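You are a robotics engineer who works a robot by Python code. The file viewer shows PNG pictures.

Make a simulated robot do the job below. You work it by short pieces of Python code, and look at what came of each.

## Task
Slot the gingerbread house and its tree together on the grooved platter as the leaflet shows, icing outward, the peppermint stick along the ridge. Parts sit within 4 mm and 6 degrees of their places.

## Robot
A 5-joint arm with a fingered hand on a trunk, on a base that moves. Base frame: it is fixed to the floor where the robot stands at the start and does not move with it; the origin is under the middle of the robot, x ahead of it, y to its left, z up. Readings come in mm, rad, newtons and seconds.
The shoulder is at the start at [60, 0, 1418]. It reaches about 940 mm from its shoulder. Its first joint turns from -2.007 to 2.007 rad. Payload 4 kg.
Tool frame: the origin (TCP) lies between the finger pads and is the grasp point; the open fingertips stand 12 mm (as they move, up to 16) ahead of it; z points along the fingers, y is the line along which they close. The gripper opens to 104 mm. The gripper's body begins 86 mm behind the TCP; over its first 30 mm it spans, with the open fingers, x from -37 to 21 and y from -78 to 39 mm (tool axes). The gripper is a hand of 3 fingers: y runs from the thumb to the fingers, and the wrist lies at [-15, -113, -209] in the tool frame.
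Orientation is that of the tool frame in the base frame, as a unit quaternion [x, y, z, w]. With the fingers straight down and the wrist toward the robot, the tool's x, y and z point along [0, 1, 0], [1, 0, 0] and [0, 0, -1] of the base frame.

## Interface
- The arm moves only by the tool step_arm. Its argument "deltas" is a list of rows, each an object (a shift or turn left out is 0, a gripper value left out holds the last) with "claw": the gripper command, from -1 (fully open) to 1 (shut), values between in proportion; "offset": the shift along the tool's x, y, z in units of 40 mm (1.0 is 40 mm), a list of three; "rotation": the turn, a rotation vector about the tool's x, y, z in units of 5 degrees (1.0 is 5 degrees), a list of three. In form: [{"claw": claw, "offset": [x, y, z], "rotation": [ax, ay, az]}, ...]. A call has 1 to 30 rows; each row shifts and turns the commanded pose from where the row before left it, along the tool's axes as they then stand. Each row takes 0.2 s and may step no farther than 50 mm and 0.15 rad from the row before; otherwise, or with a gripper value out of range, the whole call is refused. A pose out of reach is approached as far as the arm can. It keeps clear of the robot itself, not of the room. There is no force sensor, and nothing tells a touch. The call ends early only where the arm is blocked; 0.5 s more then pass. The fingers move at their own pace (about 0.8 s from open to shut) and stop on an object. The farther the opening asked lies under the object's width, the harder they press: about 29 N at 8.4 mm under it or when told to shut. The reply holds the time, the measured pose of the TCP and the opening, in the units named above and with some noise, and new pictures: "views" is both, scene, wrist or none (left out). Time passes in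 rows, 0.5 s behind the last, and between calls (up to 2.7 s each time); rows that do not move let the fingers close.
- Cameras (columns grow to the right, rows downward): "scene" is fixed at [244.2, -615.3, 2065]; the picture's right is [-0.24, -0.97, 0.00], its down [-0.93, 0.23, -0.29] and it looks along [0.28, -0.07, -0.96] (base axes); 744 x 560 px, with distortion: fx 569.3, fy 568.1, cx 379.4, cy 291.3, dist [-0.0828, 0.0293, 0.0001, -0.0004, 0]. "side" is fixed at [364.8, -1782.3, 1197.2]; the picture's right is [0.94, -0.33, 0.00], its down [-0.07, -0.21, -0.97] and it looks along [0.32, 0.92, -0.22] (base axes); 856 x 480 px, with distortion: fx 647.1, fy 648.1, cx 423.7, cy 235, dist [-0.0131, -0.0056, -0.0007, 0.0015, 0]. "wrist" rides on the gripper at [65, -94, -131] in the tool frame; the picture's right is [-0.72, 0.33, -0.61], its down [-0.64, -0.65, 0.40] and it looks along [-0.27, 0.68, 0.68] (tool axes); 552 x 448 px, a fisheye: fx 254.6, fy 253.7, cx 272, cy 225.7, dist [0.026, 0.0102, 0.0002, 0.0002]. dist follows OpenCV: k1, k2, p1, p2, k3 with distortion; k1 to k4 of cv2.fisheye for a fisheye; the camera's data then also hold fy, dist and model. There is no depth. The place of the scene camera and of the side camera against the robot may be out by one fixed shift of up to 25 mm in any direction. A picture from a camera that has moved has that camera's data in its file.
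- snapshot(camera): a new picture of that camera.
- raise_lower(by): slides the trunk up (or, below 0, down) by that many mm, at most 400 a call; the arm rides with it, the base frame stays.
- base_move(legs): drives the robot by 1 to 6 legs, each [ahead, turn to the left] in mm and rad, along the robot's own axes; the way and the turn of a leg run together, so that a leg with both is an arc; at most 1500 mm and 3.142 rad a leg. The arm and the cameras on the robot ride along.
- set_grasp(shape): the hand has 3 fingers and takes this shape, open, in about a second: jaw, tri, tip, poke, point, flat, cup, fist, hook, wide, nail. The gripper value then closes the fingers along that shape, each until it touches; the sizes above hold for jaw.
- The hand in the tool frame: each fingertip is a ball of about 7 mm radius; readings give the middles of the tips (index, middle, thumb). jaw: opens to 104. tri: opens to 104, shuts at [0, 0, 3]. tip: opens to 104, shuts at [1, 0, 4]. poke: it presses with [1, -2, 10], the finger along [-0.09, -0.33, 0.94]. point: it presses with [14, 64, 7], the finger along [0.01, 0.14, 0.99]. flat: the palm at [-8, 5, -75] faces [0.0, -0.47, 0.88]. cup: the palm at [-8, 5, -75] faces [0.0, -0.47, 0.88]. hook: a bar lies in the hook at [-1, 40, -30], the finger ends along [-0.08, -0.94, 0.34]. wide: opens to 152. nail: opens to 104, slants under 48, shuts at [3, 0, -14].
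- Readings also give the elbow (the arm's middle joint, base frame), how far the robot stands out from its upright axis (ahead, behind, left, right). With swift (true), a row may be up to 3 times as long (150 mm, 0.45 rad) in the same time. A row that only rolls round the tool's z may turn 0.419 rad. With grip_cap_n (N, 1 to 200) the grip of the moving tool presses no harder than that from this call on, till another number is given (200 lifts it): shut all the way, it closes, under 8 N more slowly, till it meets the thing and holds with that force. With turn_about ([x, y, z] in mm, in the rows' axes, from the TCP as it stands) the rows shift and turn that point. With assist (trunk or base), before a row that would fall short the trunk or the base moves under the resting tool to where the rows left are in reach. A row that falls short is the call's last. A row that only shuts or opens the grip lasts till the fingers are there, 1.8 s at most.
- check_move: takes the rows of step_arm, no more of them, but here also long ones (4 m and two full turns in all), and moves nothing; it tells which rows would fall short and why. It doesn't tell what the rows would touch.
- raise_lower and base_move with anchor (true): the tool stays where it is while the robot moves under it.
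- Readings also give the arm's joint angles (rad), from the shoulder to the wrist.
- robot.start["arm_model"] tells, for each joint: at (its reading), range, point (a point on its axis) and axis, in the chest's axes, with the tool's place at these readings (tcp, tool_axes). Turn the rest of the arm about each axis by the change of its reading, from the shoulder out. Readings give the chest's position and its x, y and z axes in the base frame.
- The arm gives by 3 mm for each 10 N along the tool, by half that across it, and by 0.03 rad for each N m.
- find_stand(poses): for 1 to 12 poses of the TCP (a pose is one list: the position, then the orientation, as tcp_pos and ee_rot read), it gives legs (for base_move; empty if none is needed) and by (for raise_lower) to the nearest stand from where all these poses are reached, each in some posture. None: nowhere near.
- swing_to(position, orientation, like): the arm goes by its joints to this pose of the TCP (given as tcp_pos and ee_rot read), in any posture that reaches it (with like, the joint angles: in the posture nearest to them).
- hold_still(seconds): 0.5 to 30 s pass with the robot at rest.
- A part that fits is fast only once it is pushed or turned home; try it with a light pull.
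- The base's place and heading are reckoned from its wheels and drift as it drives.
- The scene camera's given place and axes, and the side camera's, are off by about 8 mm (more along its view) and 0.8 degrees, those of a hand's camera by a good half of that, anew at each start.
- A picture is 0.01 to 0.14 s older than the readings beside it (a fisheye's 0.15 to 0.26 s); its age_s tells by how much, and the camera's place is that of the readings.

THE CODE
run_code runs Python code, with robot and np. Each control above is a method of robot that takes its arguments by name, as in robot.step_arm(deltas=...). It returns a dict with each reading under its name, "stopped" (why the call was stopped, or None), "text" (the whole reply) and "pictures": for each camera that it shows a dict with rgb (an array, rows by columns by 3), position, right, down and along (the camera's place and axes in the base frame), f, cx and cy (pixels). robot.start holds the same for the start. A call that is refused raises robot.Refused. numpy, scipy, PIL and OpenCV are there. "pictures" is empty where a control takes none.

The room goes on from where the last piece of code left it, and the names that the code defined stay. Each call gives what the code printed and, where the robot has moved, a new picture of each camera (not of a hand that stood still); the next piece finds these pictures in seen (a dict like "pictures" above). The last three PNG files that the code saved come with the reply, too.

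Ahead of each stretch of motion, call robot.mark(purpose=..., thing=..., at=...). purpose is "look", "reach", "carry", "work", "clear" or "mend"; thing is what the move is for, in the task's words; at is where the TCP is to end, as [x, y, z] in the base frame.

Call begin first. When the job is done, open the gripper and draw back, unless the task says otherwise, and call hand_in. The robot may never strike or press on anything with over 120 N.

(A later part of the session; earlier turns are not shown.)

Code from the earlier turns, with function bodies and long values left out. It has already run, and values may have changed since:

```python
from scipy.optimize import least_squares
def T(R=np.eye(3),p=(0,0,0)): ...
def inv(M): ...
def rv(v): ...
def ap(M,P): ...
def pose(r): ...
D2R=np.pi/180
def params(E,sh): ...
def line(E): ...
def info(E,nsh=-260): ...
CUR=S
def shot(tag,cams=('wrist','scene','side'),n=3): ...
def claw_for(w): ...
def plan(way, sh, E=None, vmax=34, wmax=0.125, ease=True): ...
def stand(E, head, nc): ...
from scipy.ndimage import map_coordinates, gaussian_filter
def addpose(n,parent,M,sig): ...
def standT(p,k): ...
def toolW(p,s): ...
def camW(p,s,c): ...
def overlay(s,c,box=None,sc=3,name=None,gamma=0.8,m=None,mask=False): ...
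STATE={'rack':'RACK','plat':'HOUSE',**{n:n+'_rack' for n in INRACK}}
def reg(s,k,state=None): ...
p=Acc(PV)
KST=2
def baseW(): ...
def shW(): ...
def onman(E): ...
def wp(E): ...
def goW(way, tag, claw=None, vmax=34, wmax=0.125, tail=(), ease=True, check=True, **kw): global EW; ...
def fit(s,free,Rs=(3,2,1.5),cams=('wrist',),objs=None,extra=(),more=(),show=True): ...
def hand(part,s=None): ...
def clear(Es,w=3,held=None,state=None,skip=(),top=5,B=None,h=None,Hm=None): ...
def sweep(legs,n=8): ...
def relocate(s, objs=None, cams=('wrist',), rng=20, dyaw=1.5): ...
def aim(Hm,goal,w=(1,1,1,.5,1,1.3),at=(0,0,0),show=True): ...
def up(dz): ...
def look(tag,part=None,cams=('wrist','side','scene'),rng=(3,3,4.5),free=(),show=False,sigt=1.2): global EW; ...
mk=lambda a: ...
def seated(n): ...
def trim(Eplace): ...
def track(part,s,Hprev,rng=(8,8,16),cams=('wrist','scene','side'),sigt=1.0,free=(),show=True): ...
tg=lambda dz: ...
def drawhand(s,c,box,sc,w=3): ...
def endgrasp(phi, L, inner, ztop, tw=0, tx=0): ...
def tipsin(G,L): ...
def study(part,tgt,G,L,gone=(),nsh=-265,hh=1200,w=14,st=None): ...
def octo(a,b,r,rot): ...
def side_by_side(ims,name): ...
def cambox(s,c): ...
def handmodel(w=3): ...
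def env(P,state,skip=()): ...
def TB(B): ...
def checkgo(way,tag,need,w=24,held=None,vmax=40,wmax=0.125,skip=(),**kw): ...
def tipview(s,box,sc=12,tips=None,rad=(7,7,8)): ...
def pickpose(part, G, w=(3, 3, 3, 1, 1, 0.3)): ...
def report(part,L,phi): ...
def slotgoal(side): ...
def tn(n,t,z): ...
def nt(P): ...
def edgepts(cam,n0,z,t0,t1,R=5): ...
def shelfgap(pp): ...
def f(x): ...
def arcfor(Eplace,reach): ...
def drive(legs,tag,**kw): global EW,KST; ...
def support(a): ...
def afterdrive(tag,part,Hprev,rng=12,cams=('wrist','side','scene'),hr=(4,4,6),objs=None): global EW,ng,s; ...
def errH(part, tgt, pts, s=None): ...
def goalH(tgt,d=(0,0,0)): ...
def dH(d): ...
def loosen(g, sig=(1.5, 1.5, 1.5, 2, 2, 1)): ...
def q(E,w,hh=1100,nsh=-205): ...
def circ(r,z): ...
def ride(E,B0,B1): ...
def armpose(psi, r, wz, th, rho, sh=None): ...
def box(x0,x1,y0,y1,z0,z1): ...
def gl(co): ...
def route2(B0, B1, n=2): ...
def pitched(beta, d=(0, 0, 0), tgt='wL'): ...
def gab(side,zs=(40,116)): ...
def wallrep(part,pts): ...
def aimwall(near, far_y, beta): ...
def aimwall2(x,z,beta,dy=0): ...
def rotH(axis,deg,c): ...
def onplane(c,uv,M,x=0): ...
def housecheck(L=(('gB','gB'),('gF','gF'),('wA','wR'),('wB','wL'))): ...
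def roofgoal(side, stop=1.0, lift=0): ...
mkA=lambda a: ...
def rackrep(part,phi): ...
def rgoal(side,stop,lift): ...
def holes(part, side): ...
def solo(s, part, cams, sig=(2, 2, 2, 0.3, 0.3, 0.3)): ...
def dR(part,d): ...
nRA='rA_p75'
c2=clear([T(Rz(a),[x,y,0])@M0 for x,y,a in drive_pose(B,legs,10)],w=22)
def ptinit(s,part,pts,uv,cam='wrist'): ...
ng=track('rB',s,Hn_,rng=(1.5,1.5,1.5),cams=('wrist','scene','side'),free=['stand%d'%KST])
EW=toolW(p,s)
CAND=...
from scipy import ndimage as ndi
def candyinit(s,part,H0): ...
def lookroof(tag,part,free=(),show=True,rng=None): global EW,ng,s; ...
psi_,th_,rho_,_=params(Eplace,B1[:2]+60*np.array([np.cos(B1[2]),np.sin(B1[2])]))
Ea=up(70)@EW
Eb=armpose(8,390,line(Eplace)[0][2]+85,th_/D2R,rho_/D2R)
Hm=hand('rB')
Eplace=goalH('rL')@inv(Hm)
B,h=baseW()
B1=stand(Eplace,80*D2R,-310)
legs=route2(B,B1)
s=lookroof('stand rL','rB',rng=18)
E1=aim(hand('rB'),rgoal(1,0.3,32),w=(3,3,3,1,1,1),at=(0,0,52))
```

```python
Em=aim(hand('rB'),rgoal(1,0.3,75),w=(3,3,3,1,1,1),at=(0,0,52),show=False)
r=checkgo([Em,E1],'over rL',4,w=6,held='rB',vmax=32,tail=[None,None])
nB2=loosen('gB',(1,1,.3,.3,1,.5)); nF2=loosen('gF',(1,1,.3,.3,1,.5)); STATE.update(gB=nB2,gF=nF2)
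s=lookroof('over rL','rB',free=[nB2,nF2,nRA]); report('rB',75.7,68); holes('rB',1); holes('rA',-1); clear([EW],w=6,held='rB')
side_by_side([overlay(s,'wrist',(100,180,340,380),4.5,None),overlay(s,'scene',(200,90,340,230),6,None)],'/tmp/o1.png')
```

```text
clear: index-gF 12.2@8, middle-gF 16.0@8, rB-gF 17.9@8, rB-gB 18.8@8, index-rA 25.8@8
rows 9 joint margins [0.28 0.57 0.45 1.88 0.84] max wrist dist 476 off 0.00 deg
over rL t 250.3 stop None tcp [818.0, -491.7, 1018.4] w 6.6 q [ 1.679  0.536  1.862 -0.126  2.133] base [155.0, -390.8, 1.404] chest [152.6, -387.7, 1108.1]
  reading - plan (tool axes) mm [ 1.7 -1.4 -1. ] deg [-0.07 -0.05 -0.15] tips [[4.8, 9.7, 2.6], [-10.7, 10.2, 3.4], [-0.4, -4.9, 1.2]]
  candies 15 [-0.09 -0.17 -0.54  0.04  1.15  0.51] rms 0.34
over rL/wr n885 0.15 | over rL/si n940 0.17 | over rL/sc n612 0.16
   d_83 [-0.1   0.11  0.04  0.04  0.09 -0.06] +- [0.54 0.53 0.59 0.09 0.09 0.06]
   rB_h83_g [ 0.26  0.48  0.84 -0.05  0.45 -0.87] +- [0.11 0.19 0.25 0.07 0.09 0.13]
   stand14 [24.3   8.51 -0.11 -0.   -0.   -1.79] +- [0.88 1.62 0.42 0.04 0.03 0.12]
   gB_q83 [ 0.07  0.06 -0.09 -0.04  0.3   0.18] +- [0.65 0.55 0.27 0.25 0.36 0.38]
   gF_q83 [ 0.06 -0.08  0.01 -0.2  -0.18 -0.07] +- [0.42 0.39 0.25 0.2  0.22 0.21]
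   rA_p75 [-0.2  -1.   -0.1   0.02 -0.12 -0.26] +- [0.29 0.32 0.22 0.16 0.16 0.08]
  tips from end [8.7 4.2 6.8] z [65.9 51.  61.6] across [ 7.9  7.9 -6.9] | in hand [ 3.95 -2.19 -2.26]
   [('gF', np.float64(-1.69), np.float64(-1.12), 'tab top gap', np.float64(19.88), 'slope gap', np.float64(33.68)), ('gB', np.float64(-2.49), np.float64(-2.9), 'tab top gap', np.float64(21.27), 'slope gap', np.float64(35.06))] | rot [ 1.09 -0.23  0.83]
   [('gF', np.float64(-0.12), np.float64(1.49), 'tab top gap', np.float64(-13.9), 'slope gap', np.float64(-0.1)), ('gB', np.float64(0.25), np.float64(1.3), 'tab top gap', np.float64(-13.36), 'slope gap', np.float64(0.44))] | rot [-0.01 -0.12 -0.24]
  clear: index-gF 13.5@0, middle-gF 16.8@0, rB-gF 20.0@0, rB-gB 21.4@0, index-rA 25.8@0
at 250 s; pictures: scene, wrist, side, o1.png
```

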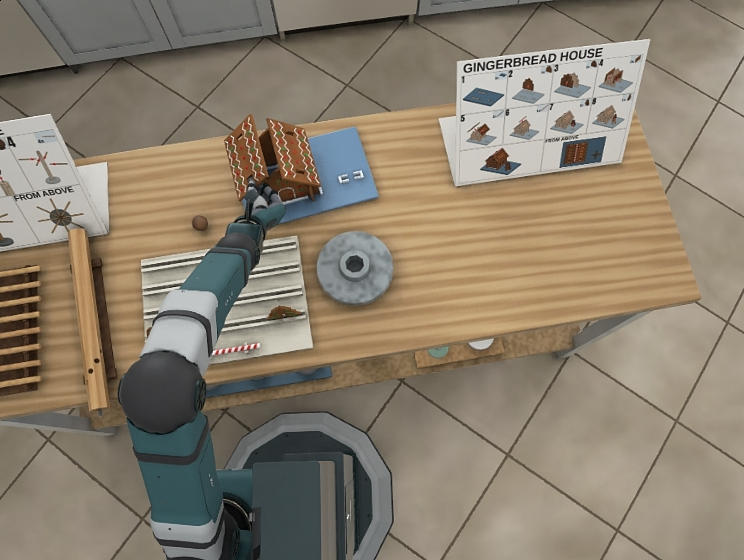

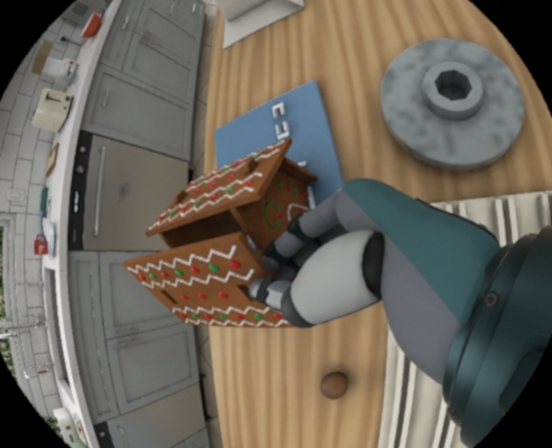

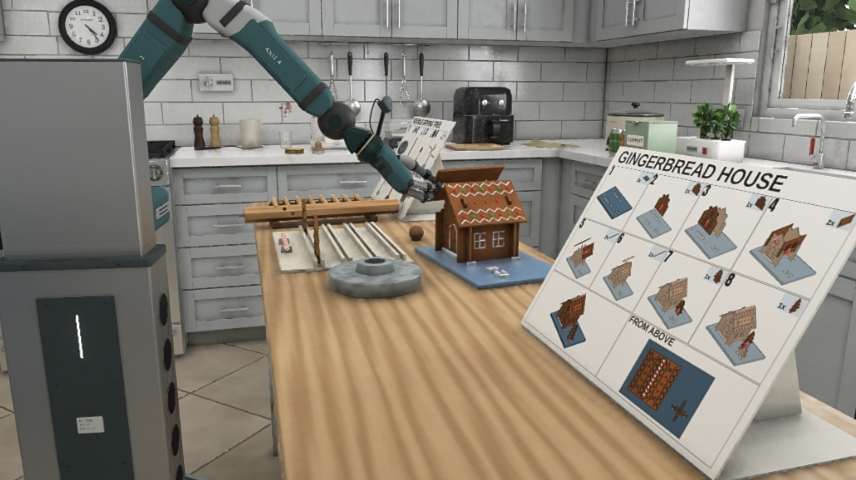

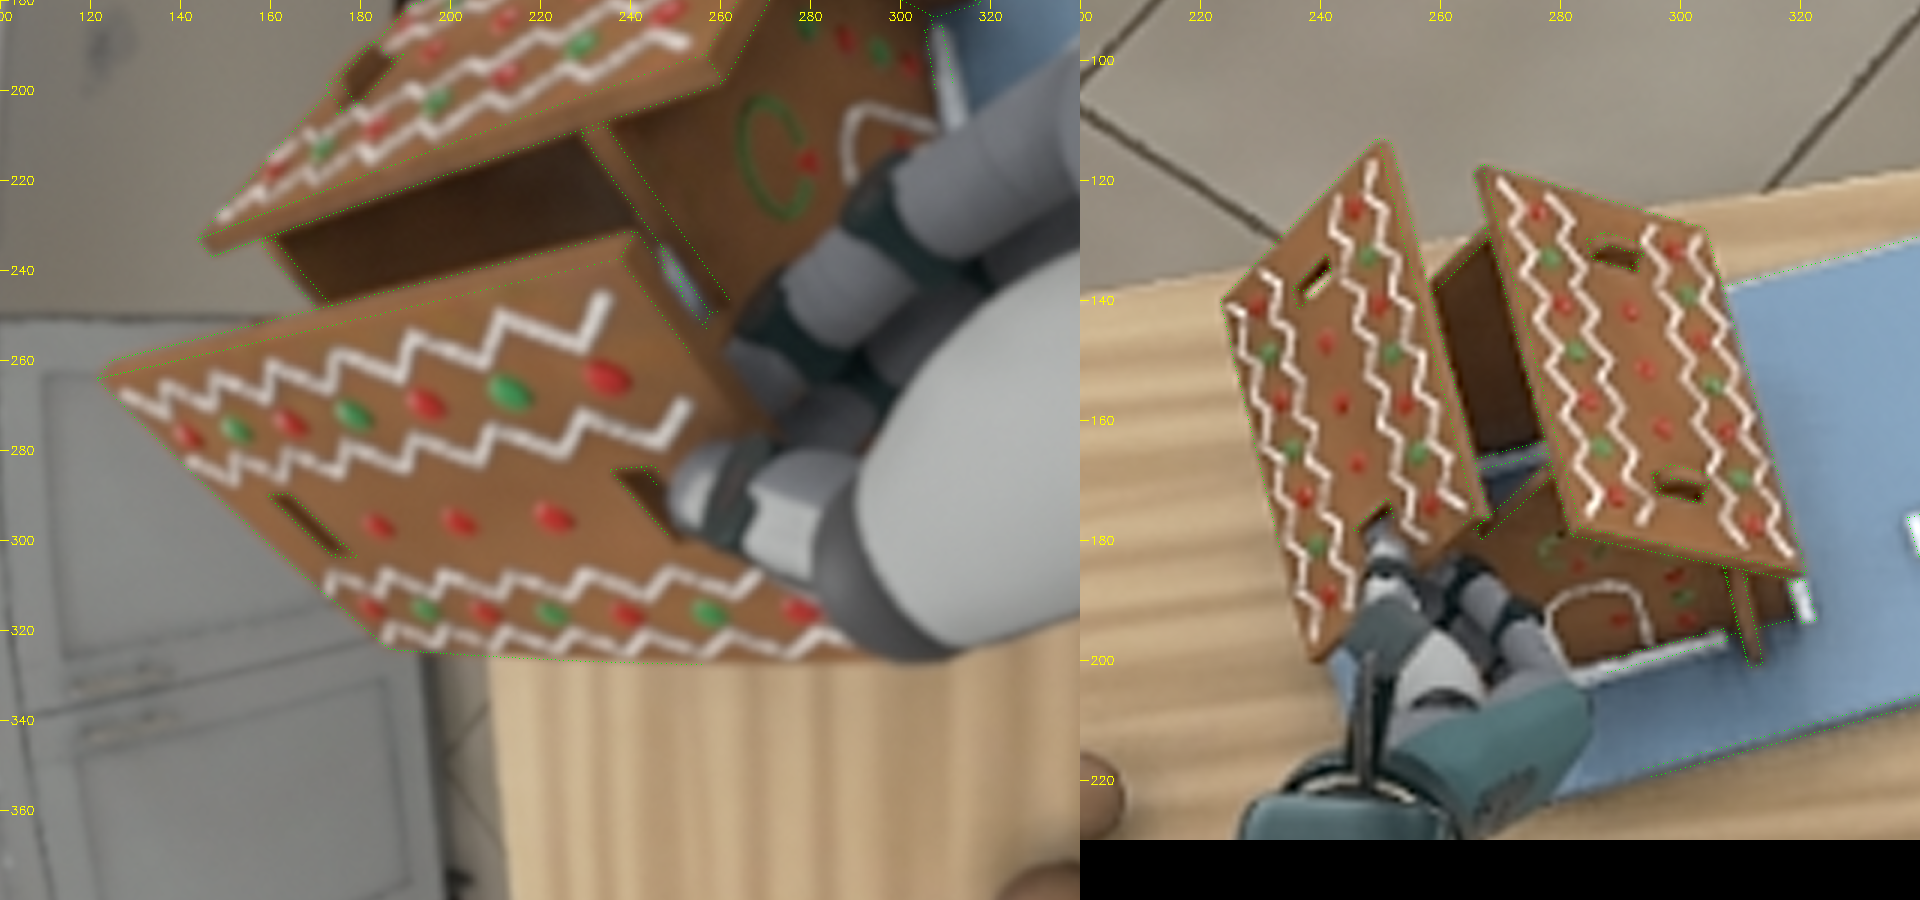

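```python
E1=aim(hand('rB'),rgoal(1,0.3,17.8),w=(3,3,3,1.5,.6,1),at=(0,0,52))
r=checkgo([E1],'align rL',2.5,w=6,held='rB',vmax=6,tail=[None,None])
s=lookroof('align rL','rB',free=[nB2,nF2,nRA]); report('rB',75.7,68); holes('rB',1); holes('rA',-1); clear([EW],w=6,held='rB'); print(CUR['chest axes'][2])
solo(s,'rB',('side','scene'))
side_by_side([overlay(s,'wrist',(100,180,340,380),4.5,None),overlay(s,'scene',(200,90,340,230),6,None)],'/tmp/o1.png')
```

```text
best reachable error [-0.    0.   -0.    0.08 -0.69 -0.32]
  clear: rB-gB 4.2@3, rB-gF 4.7@3, index-gF 7.7@3, middle-gF 12.5@2, thumb-gF 16.8@3
rows 4 joint margins [0.26 0.86 0.71 1.88 0.87] max wrist dist 480 off 0.00 deg
align rL t 251.6 stop None tcp [817.3, -502.4, 1005.2] w 6.6 q [ 1.695  0.564  1.838 -0.103  2.114] base [155.0, -390.8, 1.404] chest [152.6, -387.6, 1108.1]
  reading - plan (tool axes) mm [-0.4  1.1  0.7] deg [-0.25 -0.25  0.37] tips [[4.8, 9.7, 2.6], [-10.7, 10.2, 3.4], [-0.4, -4.9, 1.2]]
  candies 15 [-0.24 -0.36 -0.65  0.1  -0.59  0.79] rms 0.31
align rL/wr n874 0.16 | align rL/si n937 0.16 | align rL/sc n577 0.16
   d_84 [-0.11  0.12  0.05  0.12  0.21 -0.18] +- [0.54 0.53 0.59 0.09 0.09 0.06]
   rB_h84_g [ 0.18  0.65  1.17  0.07  0.55 -0.71] +- [0.12 0.2  0.26 0.07 0.09 0.14]
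   stand14 [23.34  7.94 -0.12 -0.01 -0.02 -1.82] +- [0.88 1.62 0.42 0.04 0.03 0.12]
   gB_q83 [ 0.08  0.13 -0.08 -0.08  0.25  0.17] +- [0.67 0.55 0.27 0.25 0.36 0.4 ]
   gF_q83 [ 0.33  0.22  0.1  -0.03 -0.16 -0.18] +- [0.46 0.36 0.26 0.21 0.22 0.27]
   rA_p75 [-0.5  -0.87 -0.03  0.1  -0.01 -0.2 ] +- [0.26 0.29 0.19 0.14 0.14 0.08]
  tips from end [8.2 3.7 6.4] z [66.1 51.3 61.9] across [ 7.6  7.6 -7.2] | in hand [ 4.13 -2.23 -2.18]
   [('gF', np.float64(0.97), np.float64(0.96), 'tab top gap', np.float64(2.1), 'slope gap', np.float64(15.9)), ('gB', np.float64(-0.09), np.float64(0.85), 'tab top gap', np.float64(1.65), 'slope gap', np.float64(15.45))] | rot [ 0.04 -0.39 -0.3 ]
   [('gF', np.float64(-0.39), np.float64(1.27), 'tab top gap', np.float64(-13.66), 'slope gap', np.float64(0.14)), ('gB', np.float64(0.1), np.float64(1.17), 'tab top gap', np.float64(-13.3), 'slope gap', np.float64(0.5))] | rot [ 0.03 -0.01 -0.13]
  clear: rB-gF 2.4@0, rB-gB 2.5@0, index-gF 8.5@0, middle-gF 13.6@0, thumb-gF 16.0@0
[0.0001, 0.0, 1.0]
  align rL ('side', 'scene') [ 0.07 -0.2   0.16  0.21  0.06 -0.08] +- [0.39 0.27 0.24 0.22 0.19 0.21] align rL/si n54 0.18 | align rL/sc n61 0.23
at 252 s; pictures: scene, wrist, side, o1.png
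```

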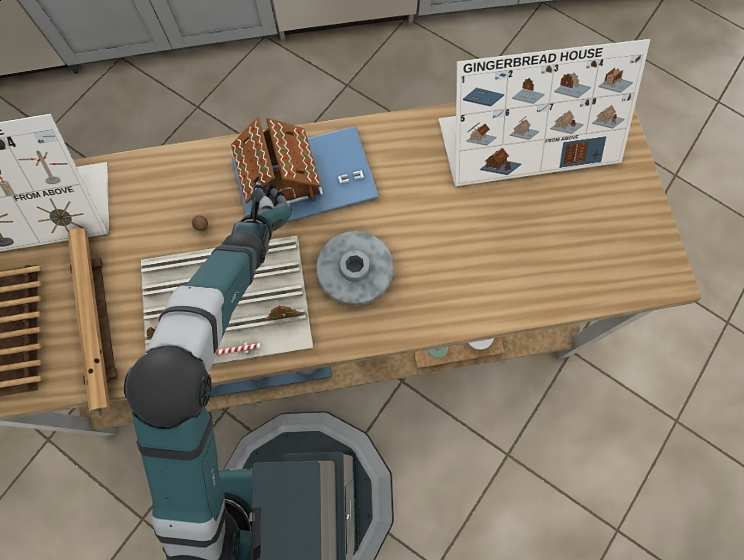

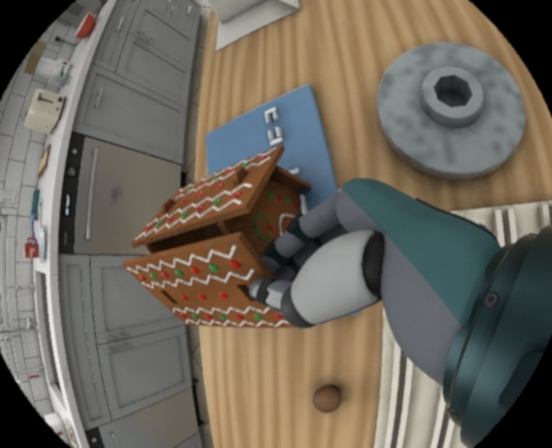

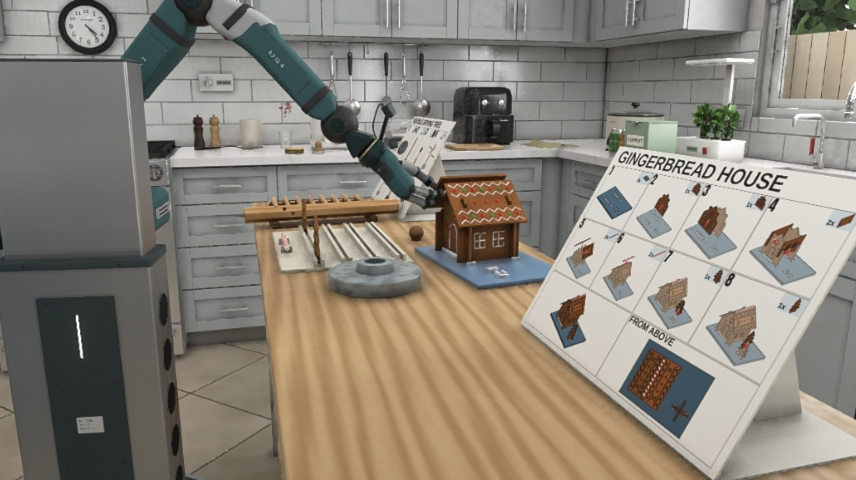

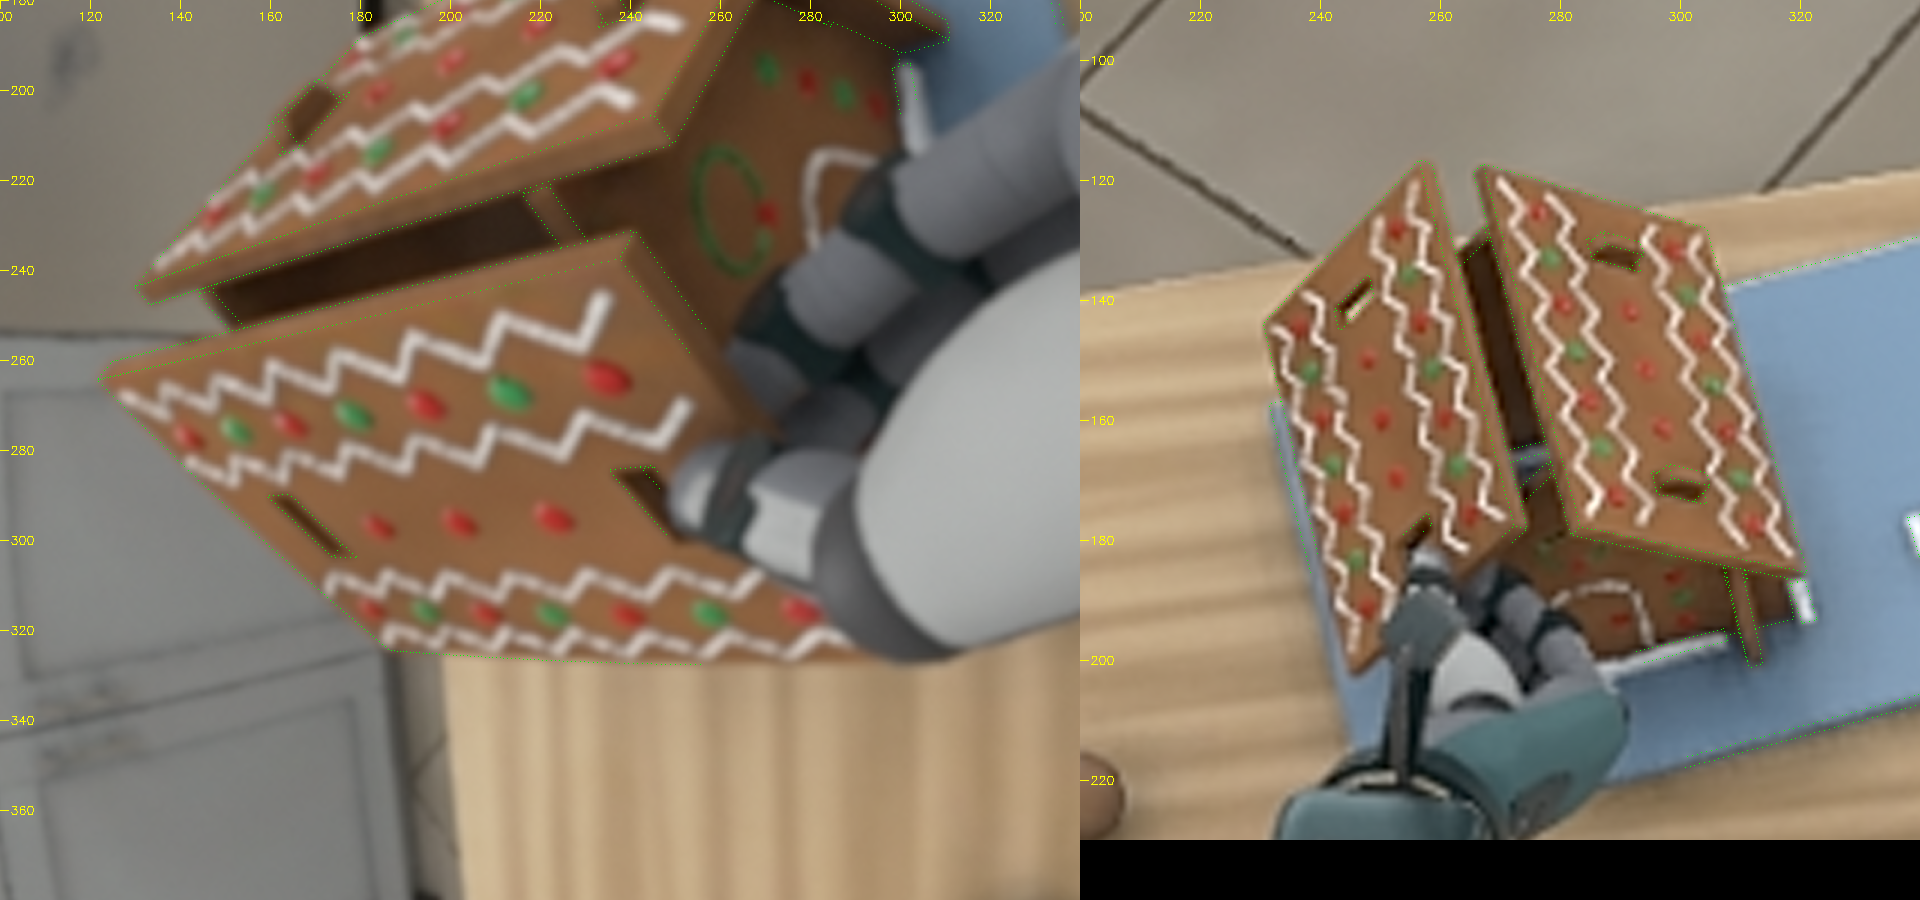

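```python
E1=dR('rB',[0.4,0.45,1.0])@EW; E2=dR('rB',[8.0,0.45,1.0])@EW
r=goW([E1,E2],'enter rL',vmax=2.5,tail=[None,None],check=False)
s=lookroof('enter rL','rB',free=[nB2,nF2,nRA]); report('rB',75.7,68); holes('rB',1); holes('rA',-1); clear([EW],w=6); print(CUR['chest axes'][2])
side_by_side([overlay(s,'wrist',(100,180,340,380),4.5,None),overlay(s,'scene',(200,90,340,230),6,None)],'/tmp/o1.png')
```

```text
rows 5 joint margins [0.25 0.88 0.73 1.89 0.89] max wrist dist 484 off 0.00 deg
enter rL t 253.1 stop None tcp [817.8, -508.1, 1000.5] w 6.3 q [ 1.703  0.578  1.831 -0.113  2.108] base [155.0, -390.8, 1.404] chest [152.6, -387.6, 1108.1]
  reading - plan (tool axes) mm [-0.3 -0.9 -0.8] deg [-0.03  0.02  0.09] tips [[4.8, 9.7, 2.6], [-10.7, 10.2, 3.4], [-0.4, -4.9, 1.2]]
  candies 16 [-0.12 -0.43 -1.    0.55 -1.13  1.59] rms 0.34
enter rL/wr n818 0.16 | enter rL/si n931 0.18 | enter rL/sc n551 0.14
   d_85 [-0.06  0.06  0.02 -0.06  0.01 -0.07] +- [0.54 0.53 0.59 0.09 0.09 0.06]
   rB_h85_g [ 0.36  0.46  1.    0.01  0.54 -0.76] +- [0.11 0.19 0.26 0.07 0.09 0.12]
   stand14 [22.93  7.01 -0.06 -0.01  0.01 -1.78] +- [0.88 1.62 0.42 0.04 0.03 0.12]
   gB_q83 [ 0.07  0.25 -0.06 -0.12  0.16  0.01] +- [0.66 0.57 0.27 0.24 0.35 0.38]
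   gF_q83 [ 0.2  -0.72  0.08  0.04 -0.28  0.15] +- [0.43 0.39 0.26 0.21 0.24 0.22]
   rA_p75 [-0.86 -1.26 -0.52 -0.3   0.07  0.22] +- [0.27 0.29 0.21 0.14 0.15 0.08]
  tips from end [8.1 3.7 6.3] z [66.1 51.2 61.6] across [ 7.5  7.7 -7.3] | in hand [ 4.71 -2.78 -1.34]
   [('gF', np.float64(-0.07), np.float64(-0.11), 'tab top gap', np.float64(-4.49), 'slope gap', np.float64(9.31)), ('gB', np.float64(-0.12), np.float64(-0.05), 'tab top gap', np.float64(-5.69), 'slope gap', np.float64(8.11))] | rot [-0.06  0.36 -0.72]
   [('gF', np.float64(-0.17), np.float64(1.26), 'tab top gap', np.float64(-13.73), 'slope gap', np.float64(0.07)), ('gB', np.float64(0.12), np.float64(1.14), 'tab top gap', np.float64(-13.52), 'slope gap', np.float64(0.28))] | rot [-0.01  0.07 -0.07]
  clear: middle-rB -3.3@0, index-rB -3.0@0, thumb-rB 1.4@0, index-gF 7.9@0, thumb-gF 10.8@0
[0.0002, 0.0, 1.0]
at 253 s; pictures: scene, wrist, side, o1.png
```

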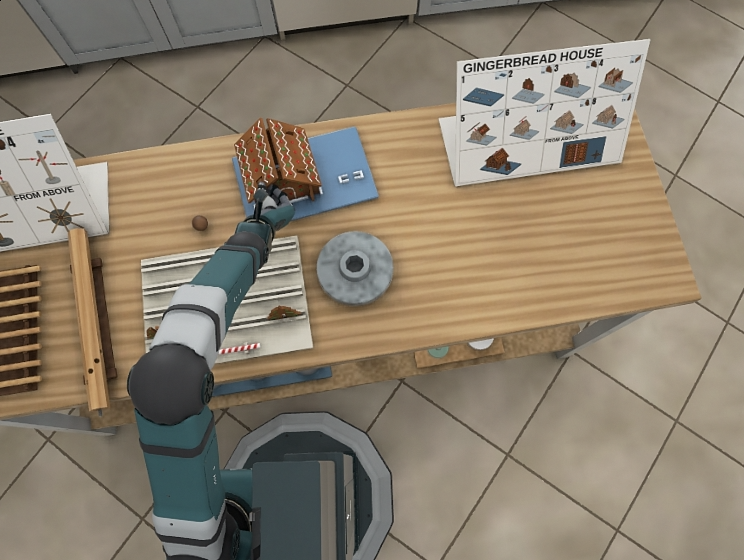

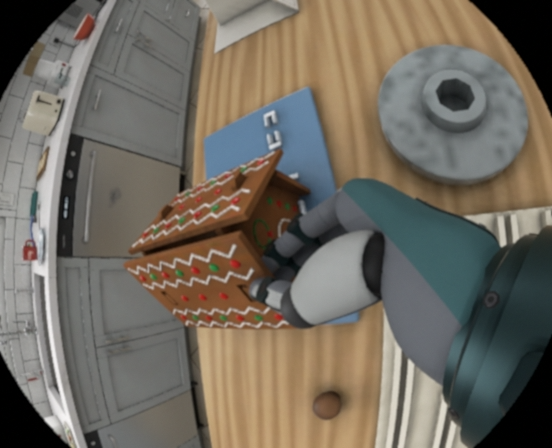

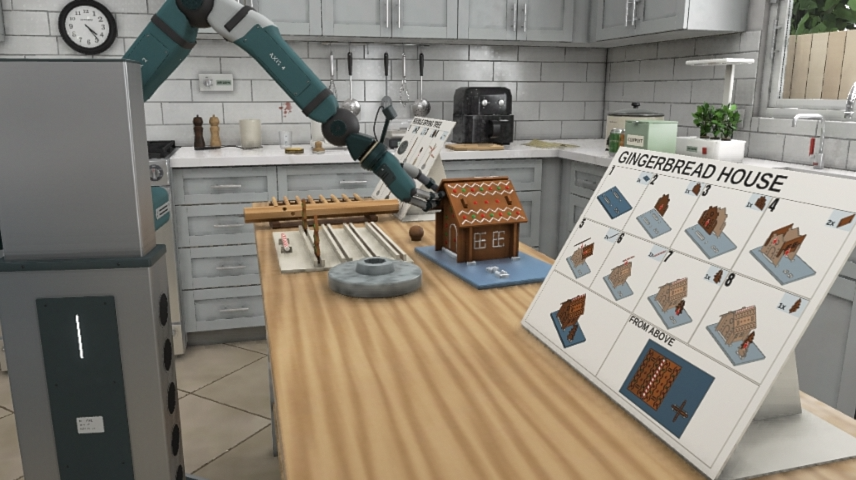

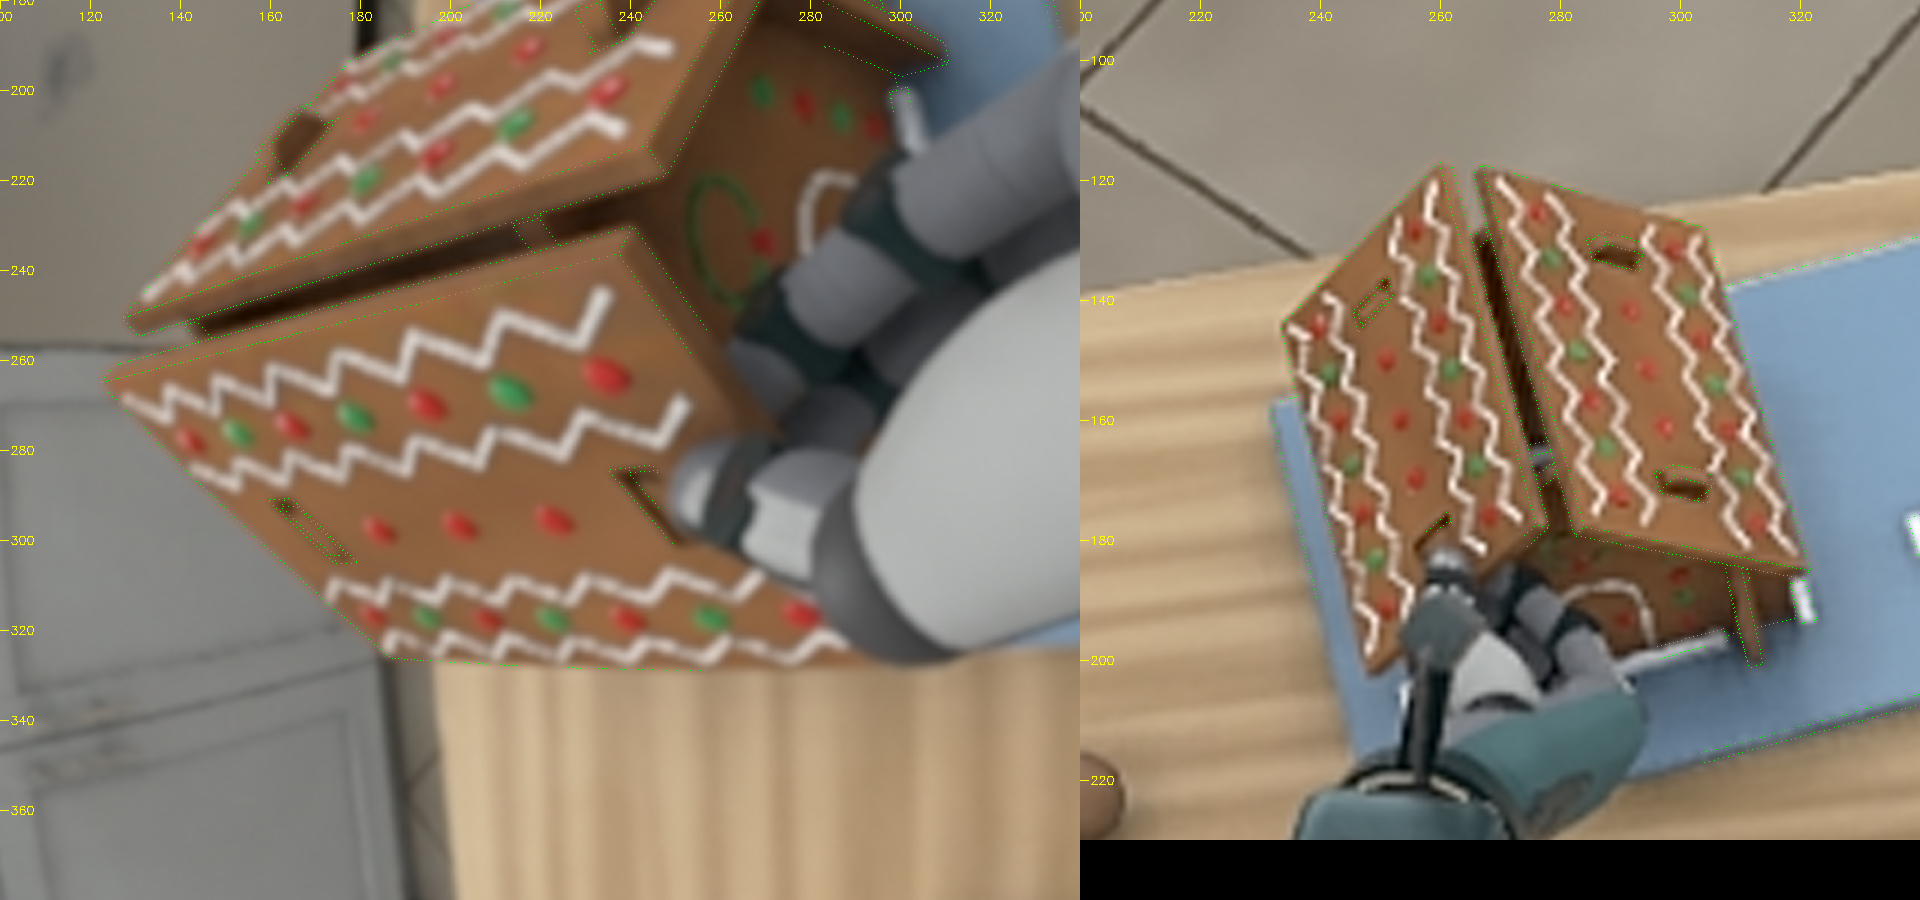

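```python
E1=dR('rB',[8.2,0,-0.4])@EW
r=checkgo([E1],'seat rL',4,w=6,vmax=2.5,tail=[None,None],skip=('rB',))
s=lookroof('seat rL','rB',free=[nB2,nF2,nRA],show=False); report('rB',75.7,68); holes('rB',1); holes('rA',-1); clear([EW],w=16,skip=('rB',)); print(CUR['chest axes'][2],CUR['fingertips'])
side_by_side([overlay(s,'wrist',(100,180,340,380),4.5,None),overlay(s,'scene',(200,90,340,230),6,None)],'/tmp/o1.png')
```

```text
clear: index-gF 6.9@2, thumb-gF 7.8@4, middle-gF 12.6@0, index-rA 23.0@0, middle-wB 25.3@4
rows 5 joint margins [0.24 0.9  0.74 1.89 0.9 ] max wrist dist 485 off 0.00 deg
seat rL t 254.8 stop None tcp [818.6, -514.8, 994.0] w 6.3 q [ 1.712  0.595  1.822 -0.12   2.101] base [155.0, -390.8, 1.404] chest [152.6, -387.6, 1108.1]
  reading - plan (tool axes) mm [-0.   1.4 -0.1] deg [-0.01 -0.08  0.18] tips [[4.8, 9.7, 2.6], [-10.7, 10.2, 3.4], [-0.4, -4.9, 1.2]]
  candies 15 [-0.42 -0.43 -0.95  0.42 -0.25  0.38] rms 0.35
  tips from end [8.1 3.7 6.5] z [66.1 51.2 61.7] across [ 7.5  7.5 -7.4] | in hand [ 5.14 -2.67 -2.01]
   [('gF', np.float64(-0.4), np.float64(0.74), 'tab top gap', np.float64(-12.54), 'slope gap', np.float64(1.26)), ('gB', np.float64(-1.19), np.float64(0.89), 'tab top gap', np.float64(-12.82), 'slope gap', np.float64(0.98))] | rot [-0.11 -0.38 -0.19]
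   [('gF', np.float64(0.0), np.float64(1.62), 'tab top gap', np.float64(-13.79), 'slope gap', np.float64(0.01)), ('gB', np.float64(0.84), np.float64(1.35), 'tab top gap', np.float64(-13.9), 'slope gap', np.float64(-0.1))] | rot [-0.08  0.25  0.13]
  clear: index-gF 7.0@0, thumb-gF 8.5@0, middle-gF 12.7@0, index-rA 23.6@0, middle-wB 24.5@0
[0.0001, 0.0, 1.0] [[4.8, 9.7, 2.6], [-10.7, 10.2, 3.4], [-0.4, -4.9, 1.2]]
at 255 s; pictures: scene, wrist, side, o1.png
```

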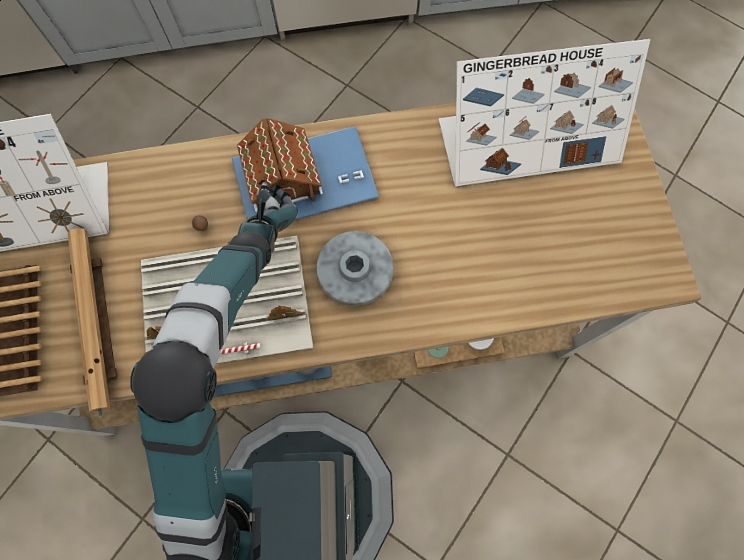

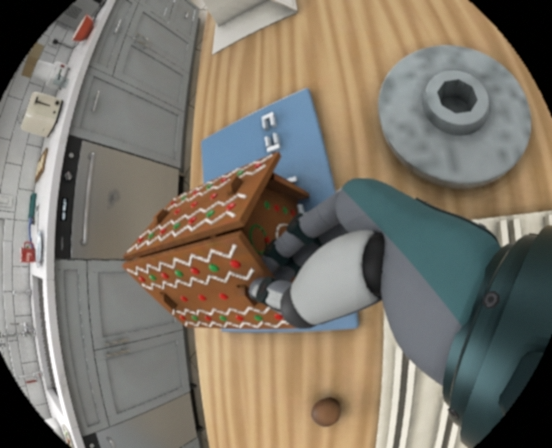

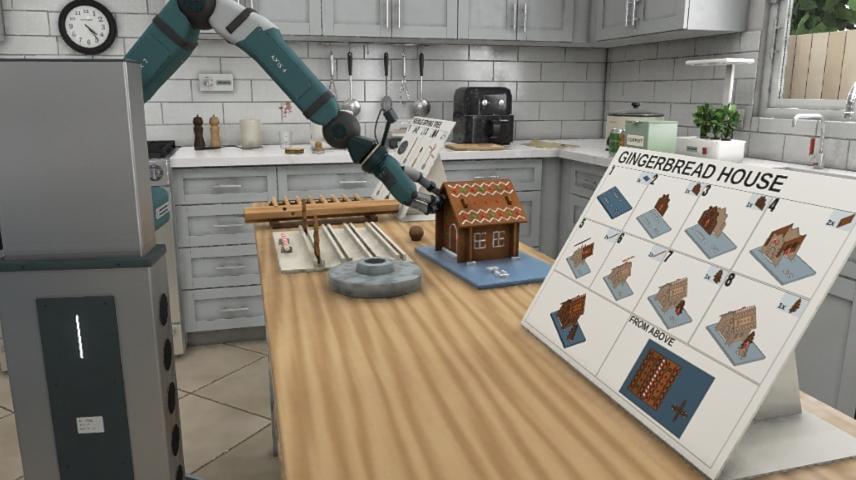

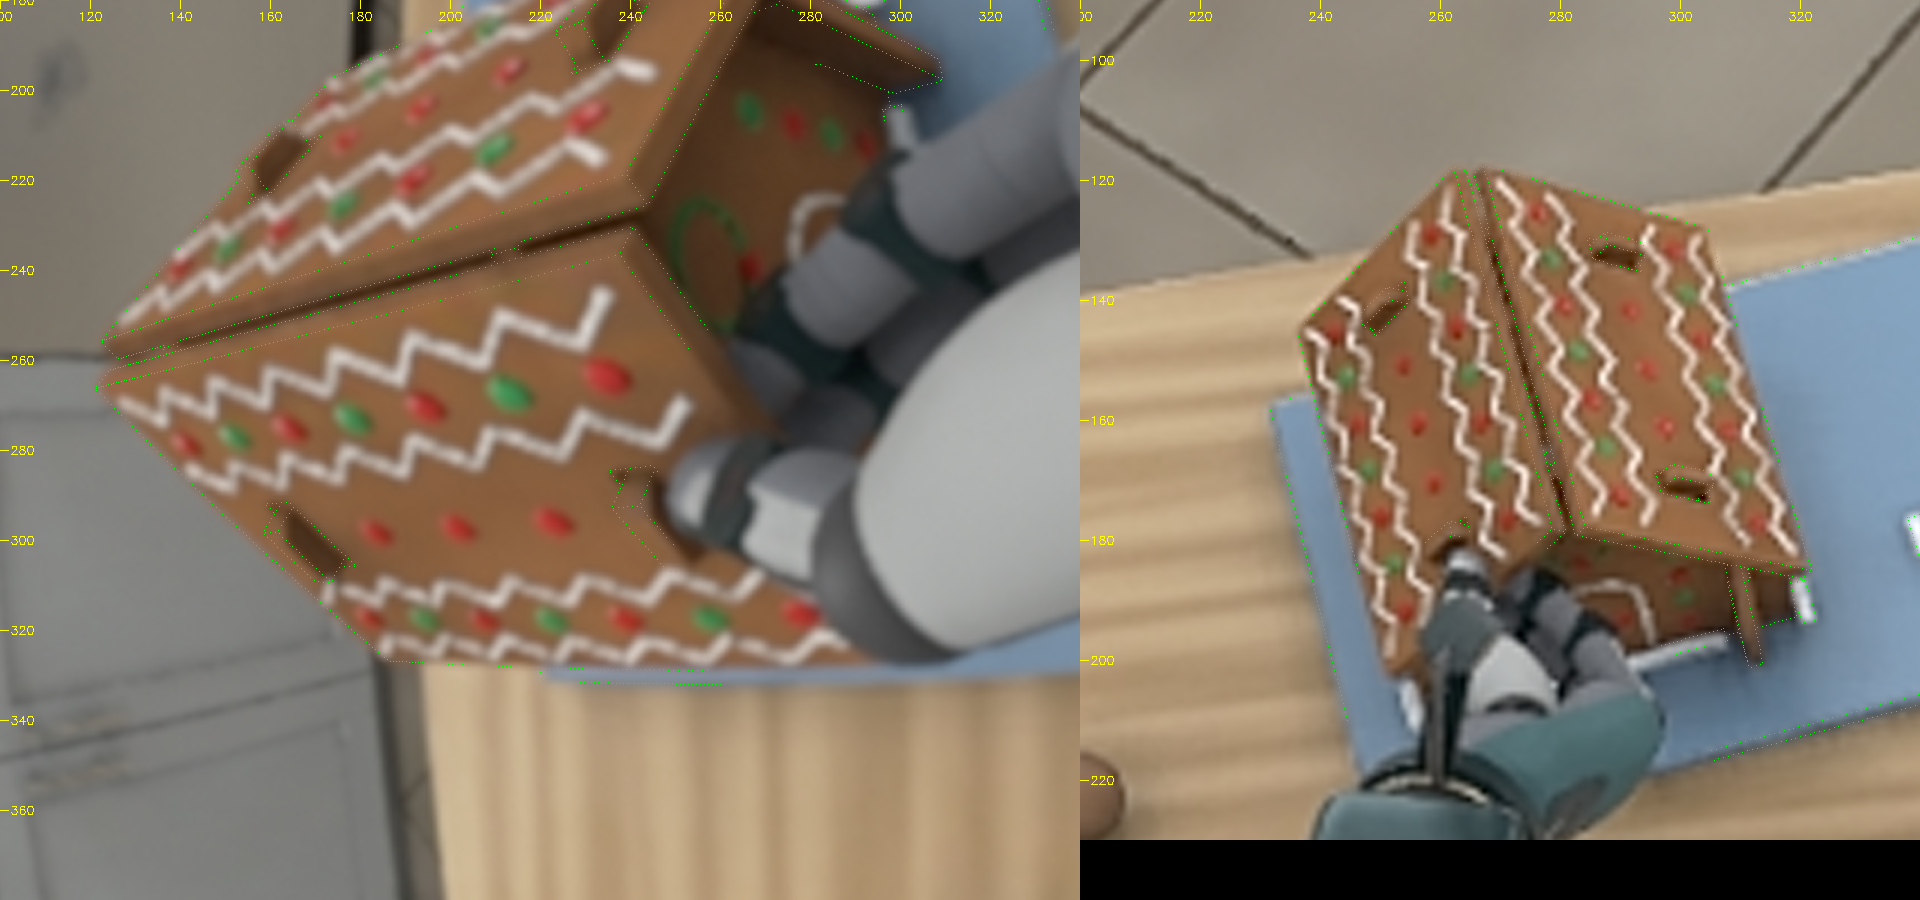

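```python
nRB='rB_p87'; addpose(nRB,'HOUSE',roofgoal(1,1.5,0),(1.5,1.5,2,1.5,1.5,1.5)); STATE['rB']=nRB
Ea=dH([-20,0,0])@dR('rB',[1.0,0,0])@EW; Eb=dH([-55,4,14])@EW
robot.mark(purpose='clear',thing='second roof',at=[float(a) for a in (inv(standT(p,KST))@Eb)[:3,3]])
Pp=plan([wp(Ea),wp(Eb)],shW(),onman(EW),14); B,h=baseW(); clear(Pp,w=18,B=B,h=h)
r=goW([],'open rL',tail=[claw_for(6),claw_for(11),claw_for(16),claw_for(18),None])
r=goW([Ea,Eb],'back rL',vmax=14,tail=[None,None],check=False)
nB2=loosen('gB',(1,1,.3,.3,1,.5)); nF2=loosen('gF',(1,1,.3,.3,1,.5)); STATE.update(gB=nB2,gF=nF2); EW=standT(p,KST)@pose(CUR)
s=look('back rL',free=['stand%d'%KST,nRB,nRA,nB2,nF2],show=False); fit(s,['stand%d'%KST,nRB,nRA,nB2,nF2],cams=('wrist','side','scene')); EW=toolW(p,s)
holes('rB',1); holes('rA',-1); housecheck()
side_by_side([overlay(s,'wrist',(100,150,340,380),4.2,None),overlay(s,'scene',(200,90,340,230),6,None)],'/tmp/o1.png')
```

```text
clear: middle-rB 2.0@0, index-rB 2.2@0, thumb-rB 8.2@0, index-gF 13.0@0, thumb-gF 13.8@0
open rL t 256.7 stop None tcp [818.9, -514.7, 994.1] w 17.6 q [ 1.712  0.595  1.822 -0.12   2.103] base [155.0, -390.8, 1.404] chest [152.6, -387.7, 1108.1]
  reading - plan (tool axes) mm [0.1 0.  0.2] deg [0.12 0.07 0.14] tips [[5.1, 15.9, 3.3], [-11.1, 16.0, 3.5], [-0.3, -17.0, 3.2]]
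rows 6 joint margins [0.21 0.77 0.55 1.83 0.91] max wrist dist 480 off 0.00 deg
back rL t 258.3 stop None tcp [762.2, -514.8, 1009.0] w 18.3 q [ 1.742  0.452  2.023 -0.182  2.072] base [155.0, -390.8, 1.404] chest [152.6, -387.6, 1108.1]
  reading - plan (tool axes) mm [-0.4 -1.1 -1.4] deg [ 0.25 -0.08 -0.11] tips [[5.1, 15.9, 3.3], [-11.1, 16.0, 3.5], [-0.3, -17.0, 3.2]]
  tool against plan [-0.16 -0.03  0.23 -0.12  0.09 -0.17] d [-0.08  0.08  0.04 -0.09  0.01 -0.12]
back rL/wr n860 0.17 | back rL/si n940 0.18 | back rL/sc n647 0.16
   d_87 [-0.04  0.04  0.02 -0.09 -0.   -0.1 ] +- [0.54 0.54 0.59 0.09 0.09 0.06]
   stand14 [24.11  7.65 -0.04 -0.01  0.01 -1.84] +- [0.9  1.53 0.42 0.04 0.03 0.12]
   rB_p87 [-0.6   1.16 -0.41 -0.43 -0.31  0.17] +- [0.27 0.28 0.19 0.13 0.19 0.1 ]
   rA_p75 [-1.33 -0.71  0.23 -0.2  -0.21  0.28] +- [0.31 0.33 0.24 0.19 0.19 0.09]
   gB_q87 [ 0.16 -0.06 -0.18  0.08  0.63  0.45] +- [0.63 0.53 0.27 0.24 0.39 0.34]
   gF_q87 [ 0.43  0.31  0.08  0.02 -0.15 -0.2 ] +- [0.43 0.37 0.26 0.19 0.26 0.23]
   [('gF', np.float64(-0.86), np.float64(1.41), 'tab top gap', np.float64(-13.34), 'slope gap', np.float64(0.46)), ('gB', np.float64(-3.8), np.float64(1.85), 'tab top gap', np.float64(-12.73), 'slope gap', np.float64(1.07))] | rot [-0.44 -0.31  0.19]
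   [('gF', np.float64(-0.52), np.float64(0.56), 'tab top gap', np.float64(-12.89), 'slope gap', np.float64(0.91)), ('gB', np.float64(1.41), np.float64(0.16), 'tab top gap', np.float64(-12.93), 'slope gap', np.float64(0.87))] | rot [-0.09 -0.21  0.17]
gB [  49.67    0.12    0.2     1.58    0.09 -179.86]
gF [-49.16   0.14   0.58   0.09  -0.34  -0.49]
wA [ -0.46 -54.46   0.89  -0.05   0.49  89.04]
wB [  0.43  54.97  -0.84  -0.9   -0.67 -90.52]
at 258 s; pictures: scene, wrist, side, o1.png
```

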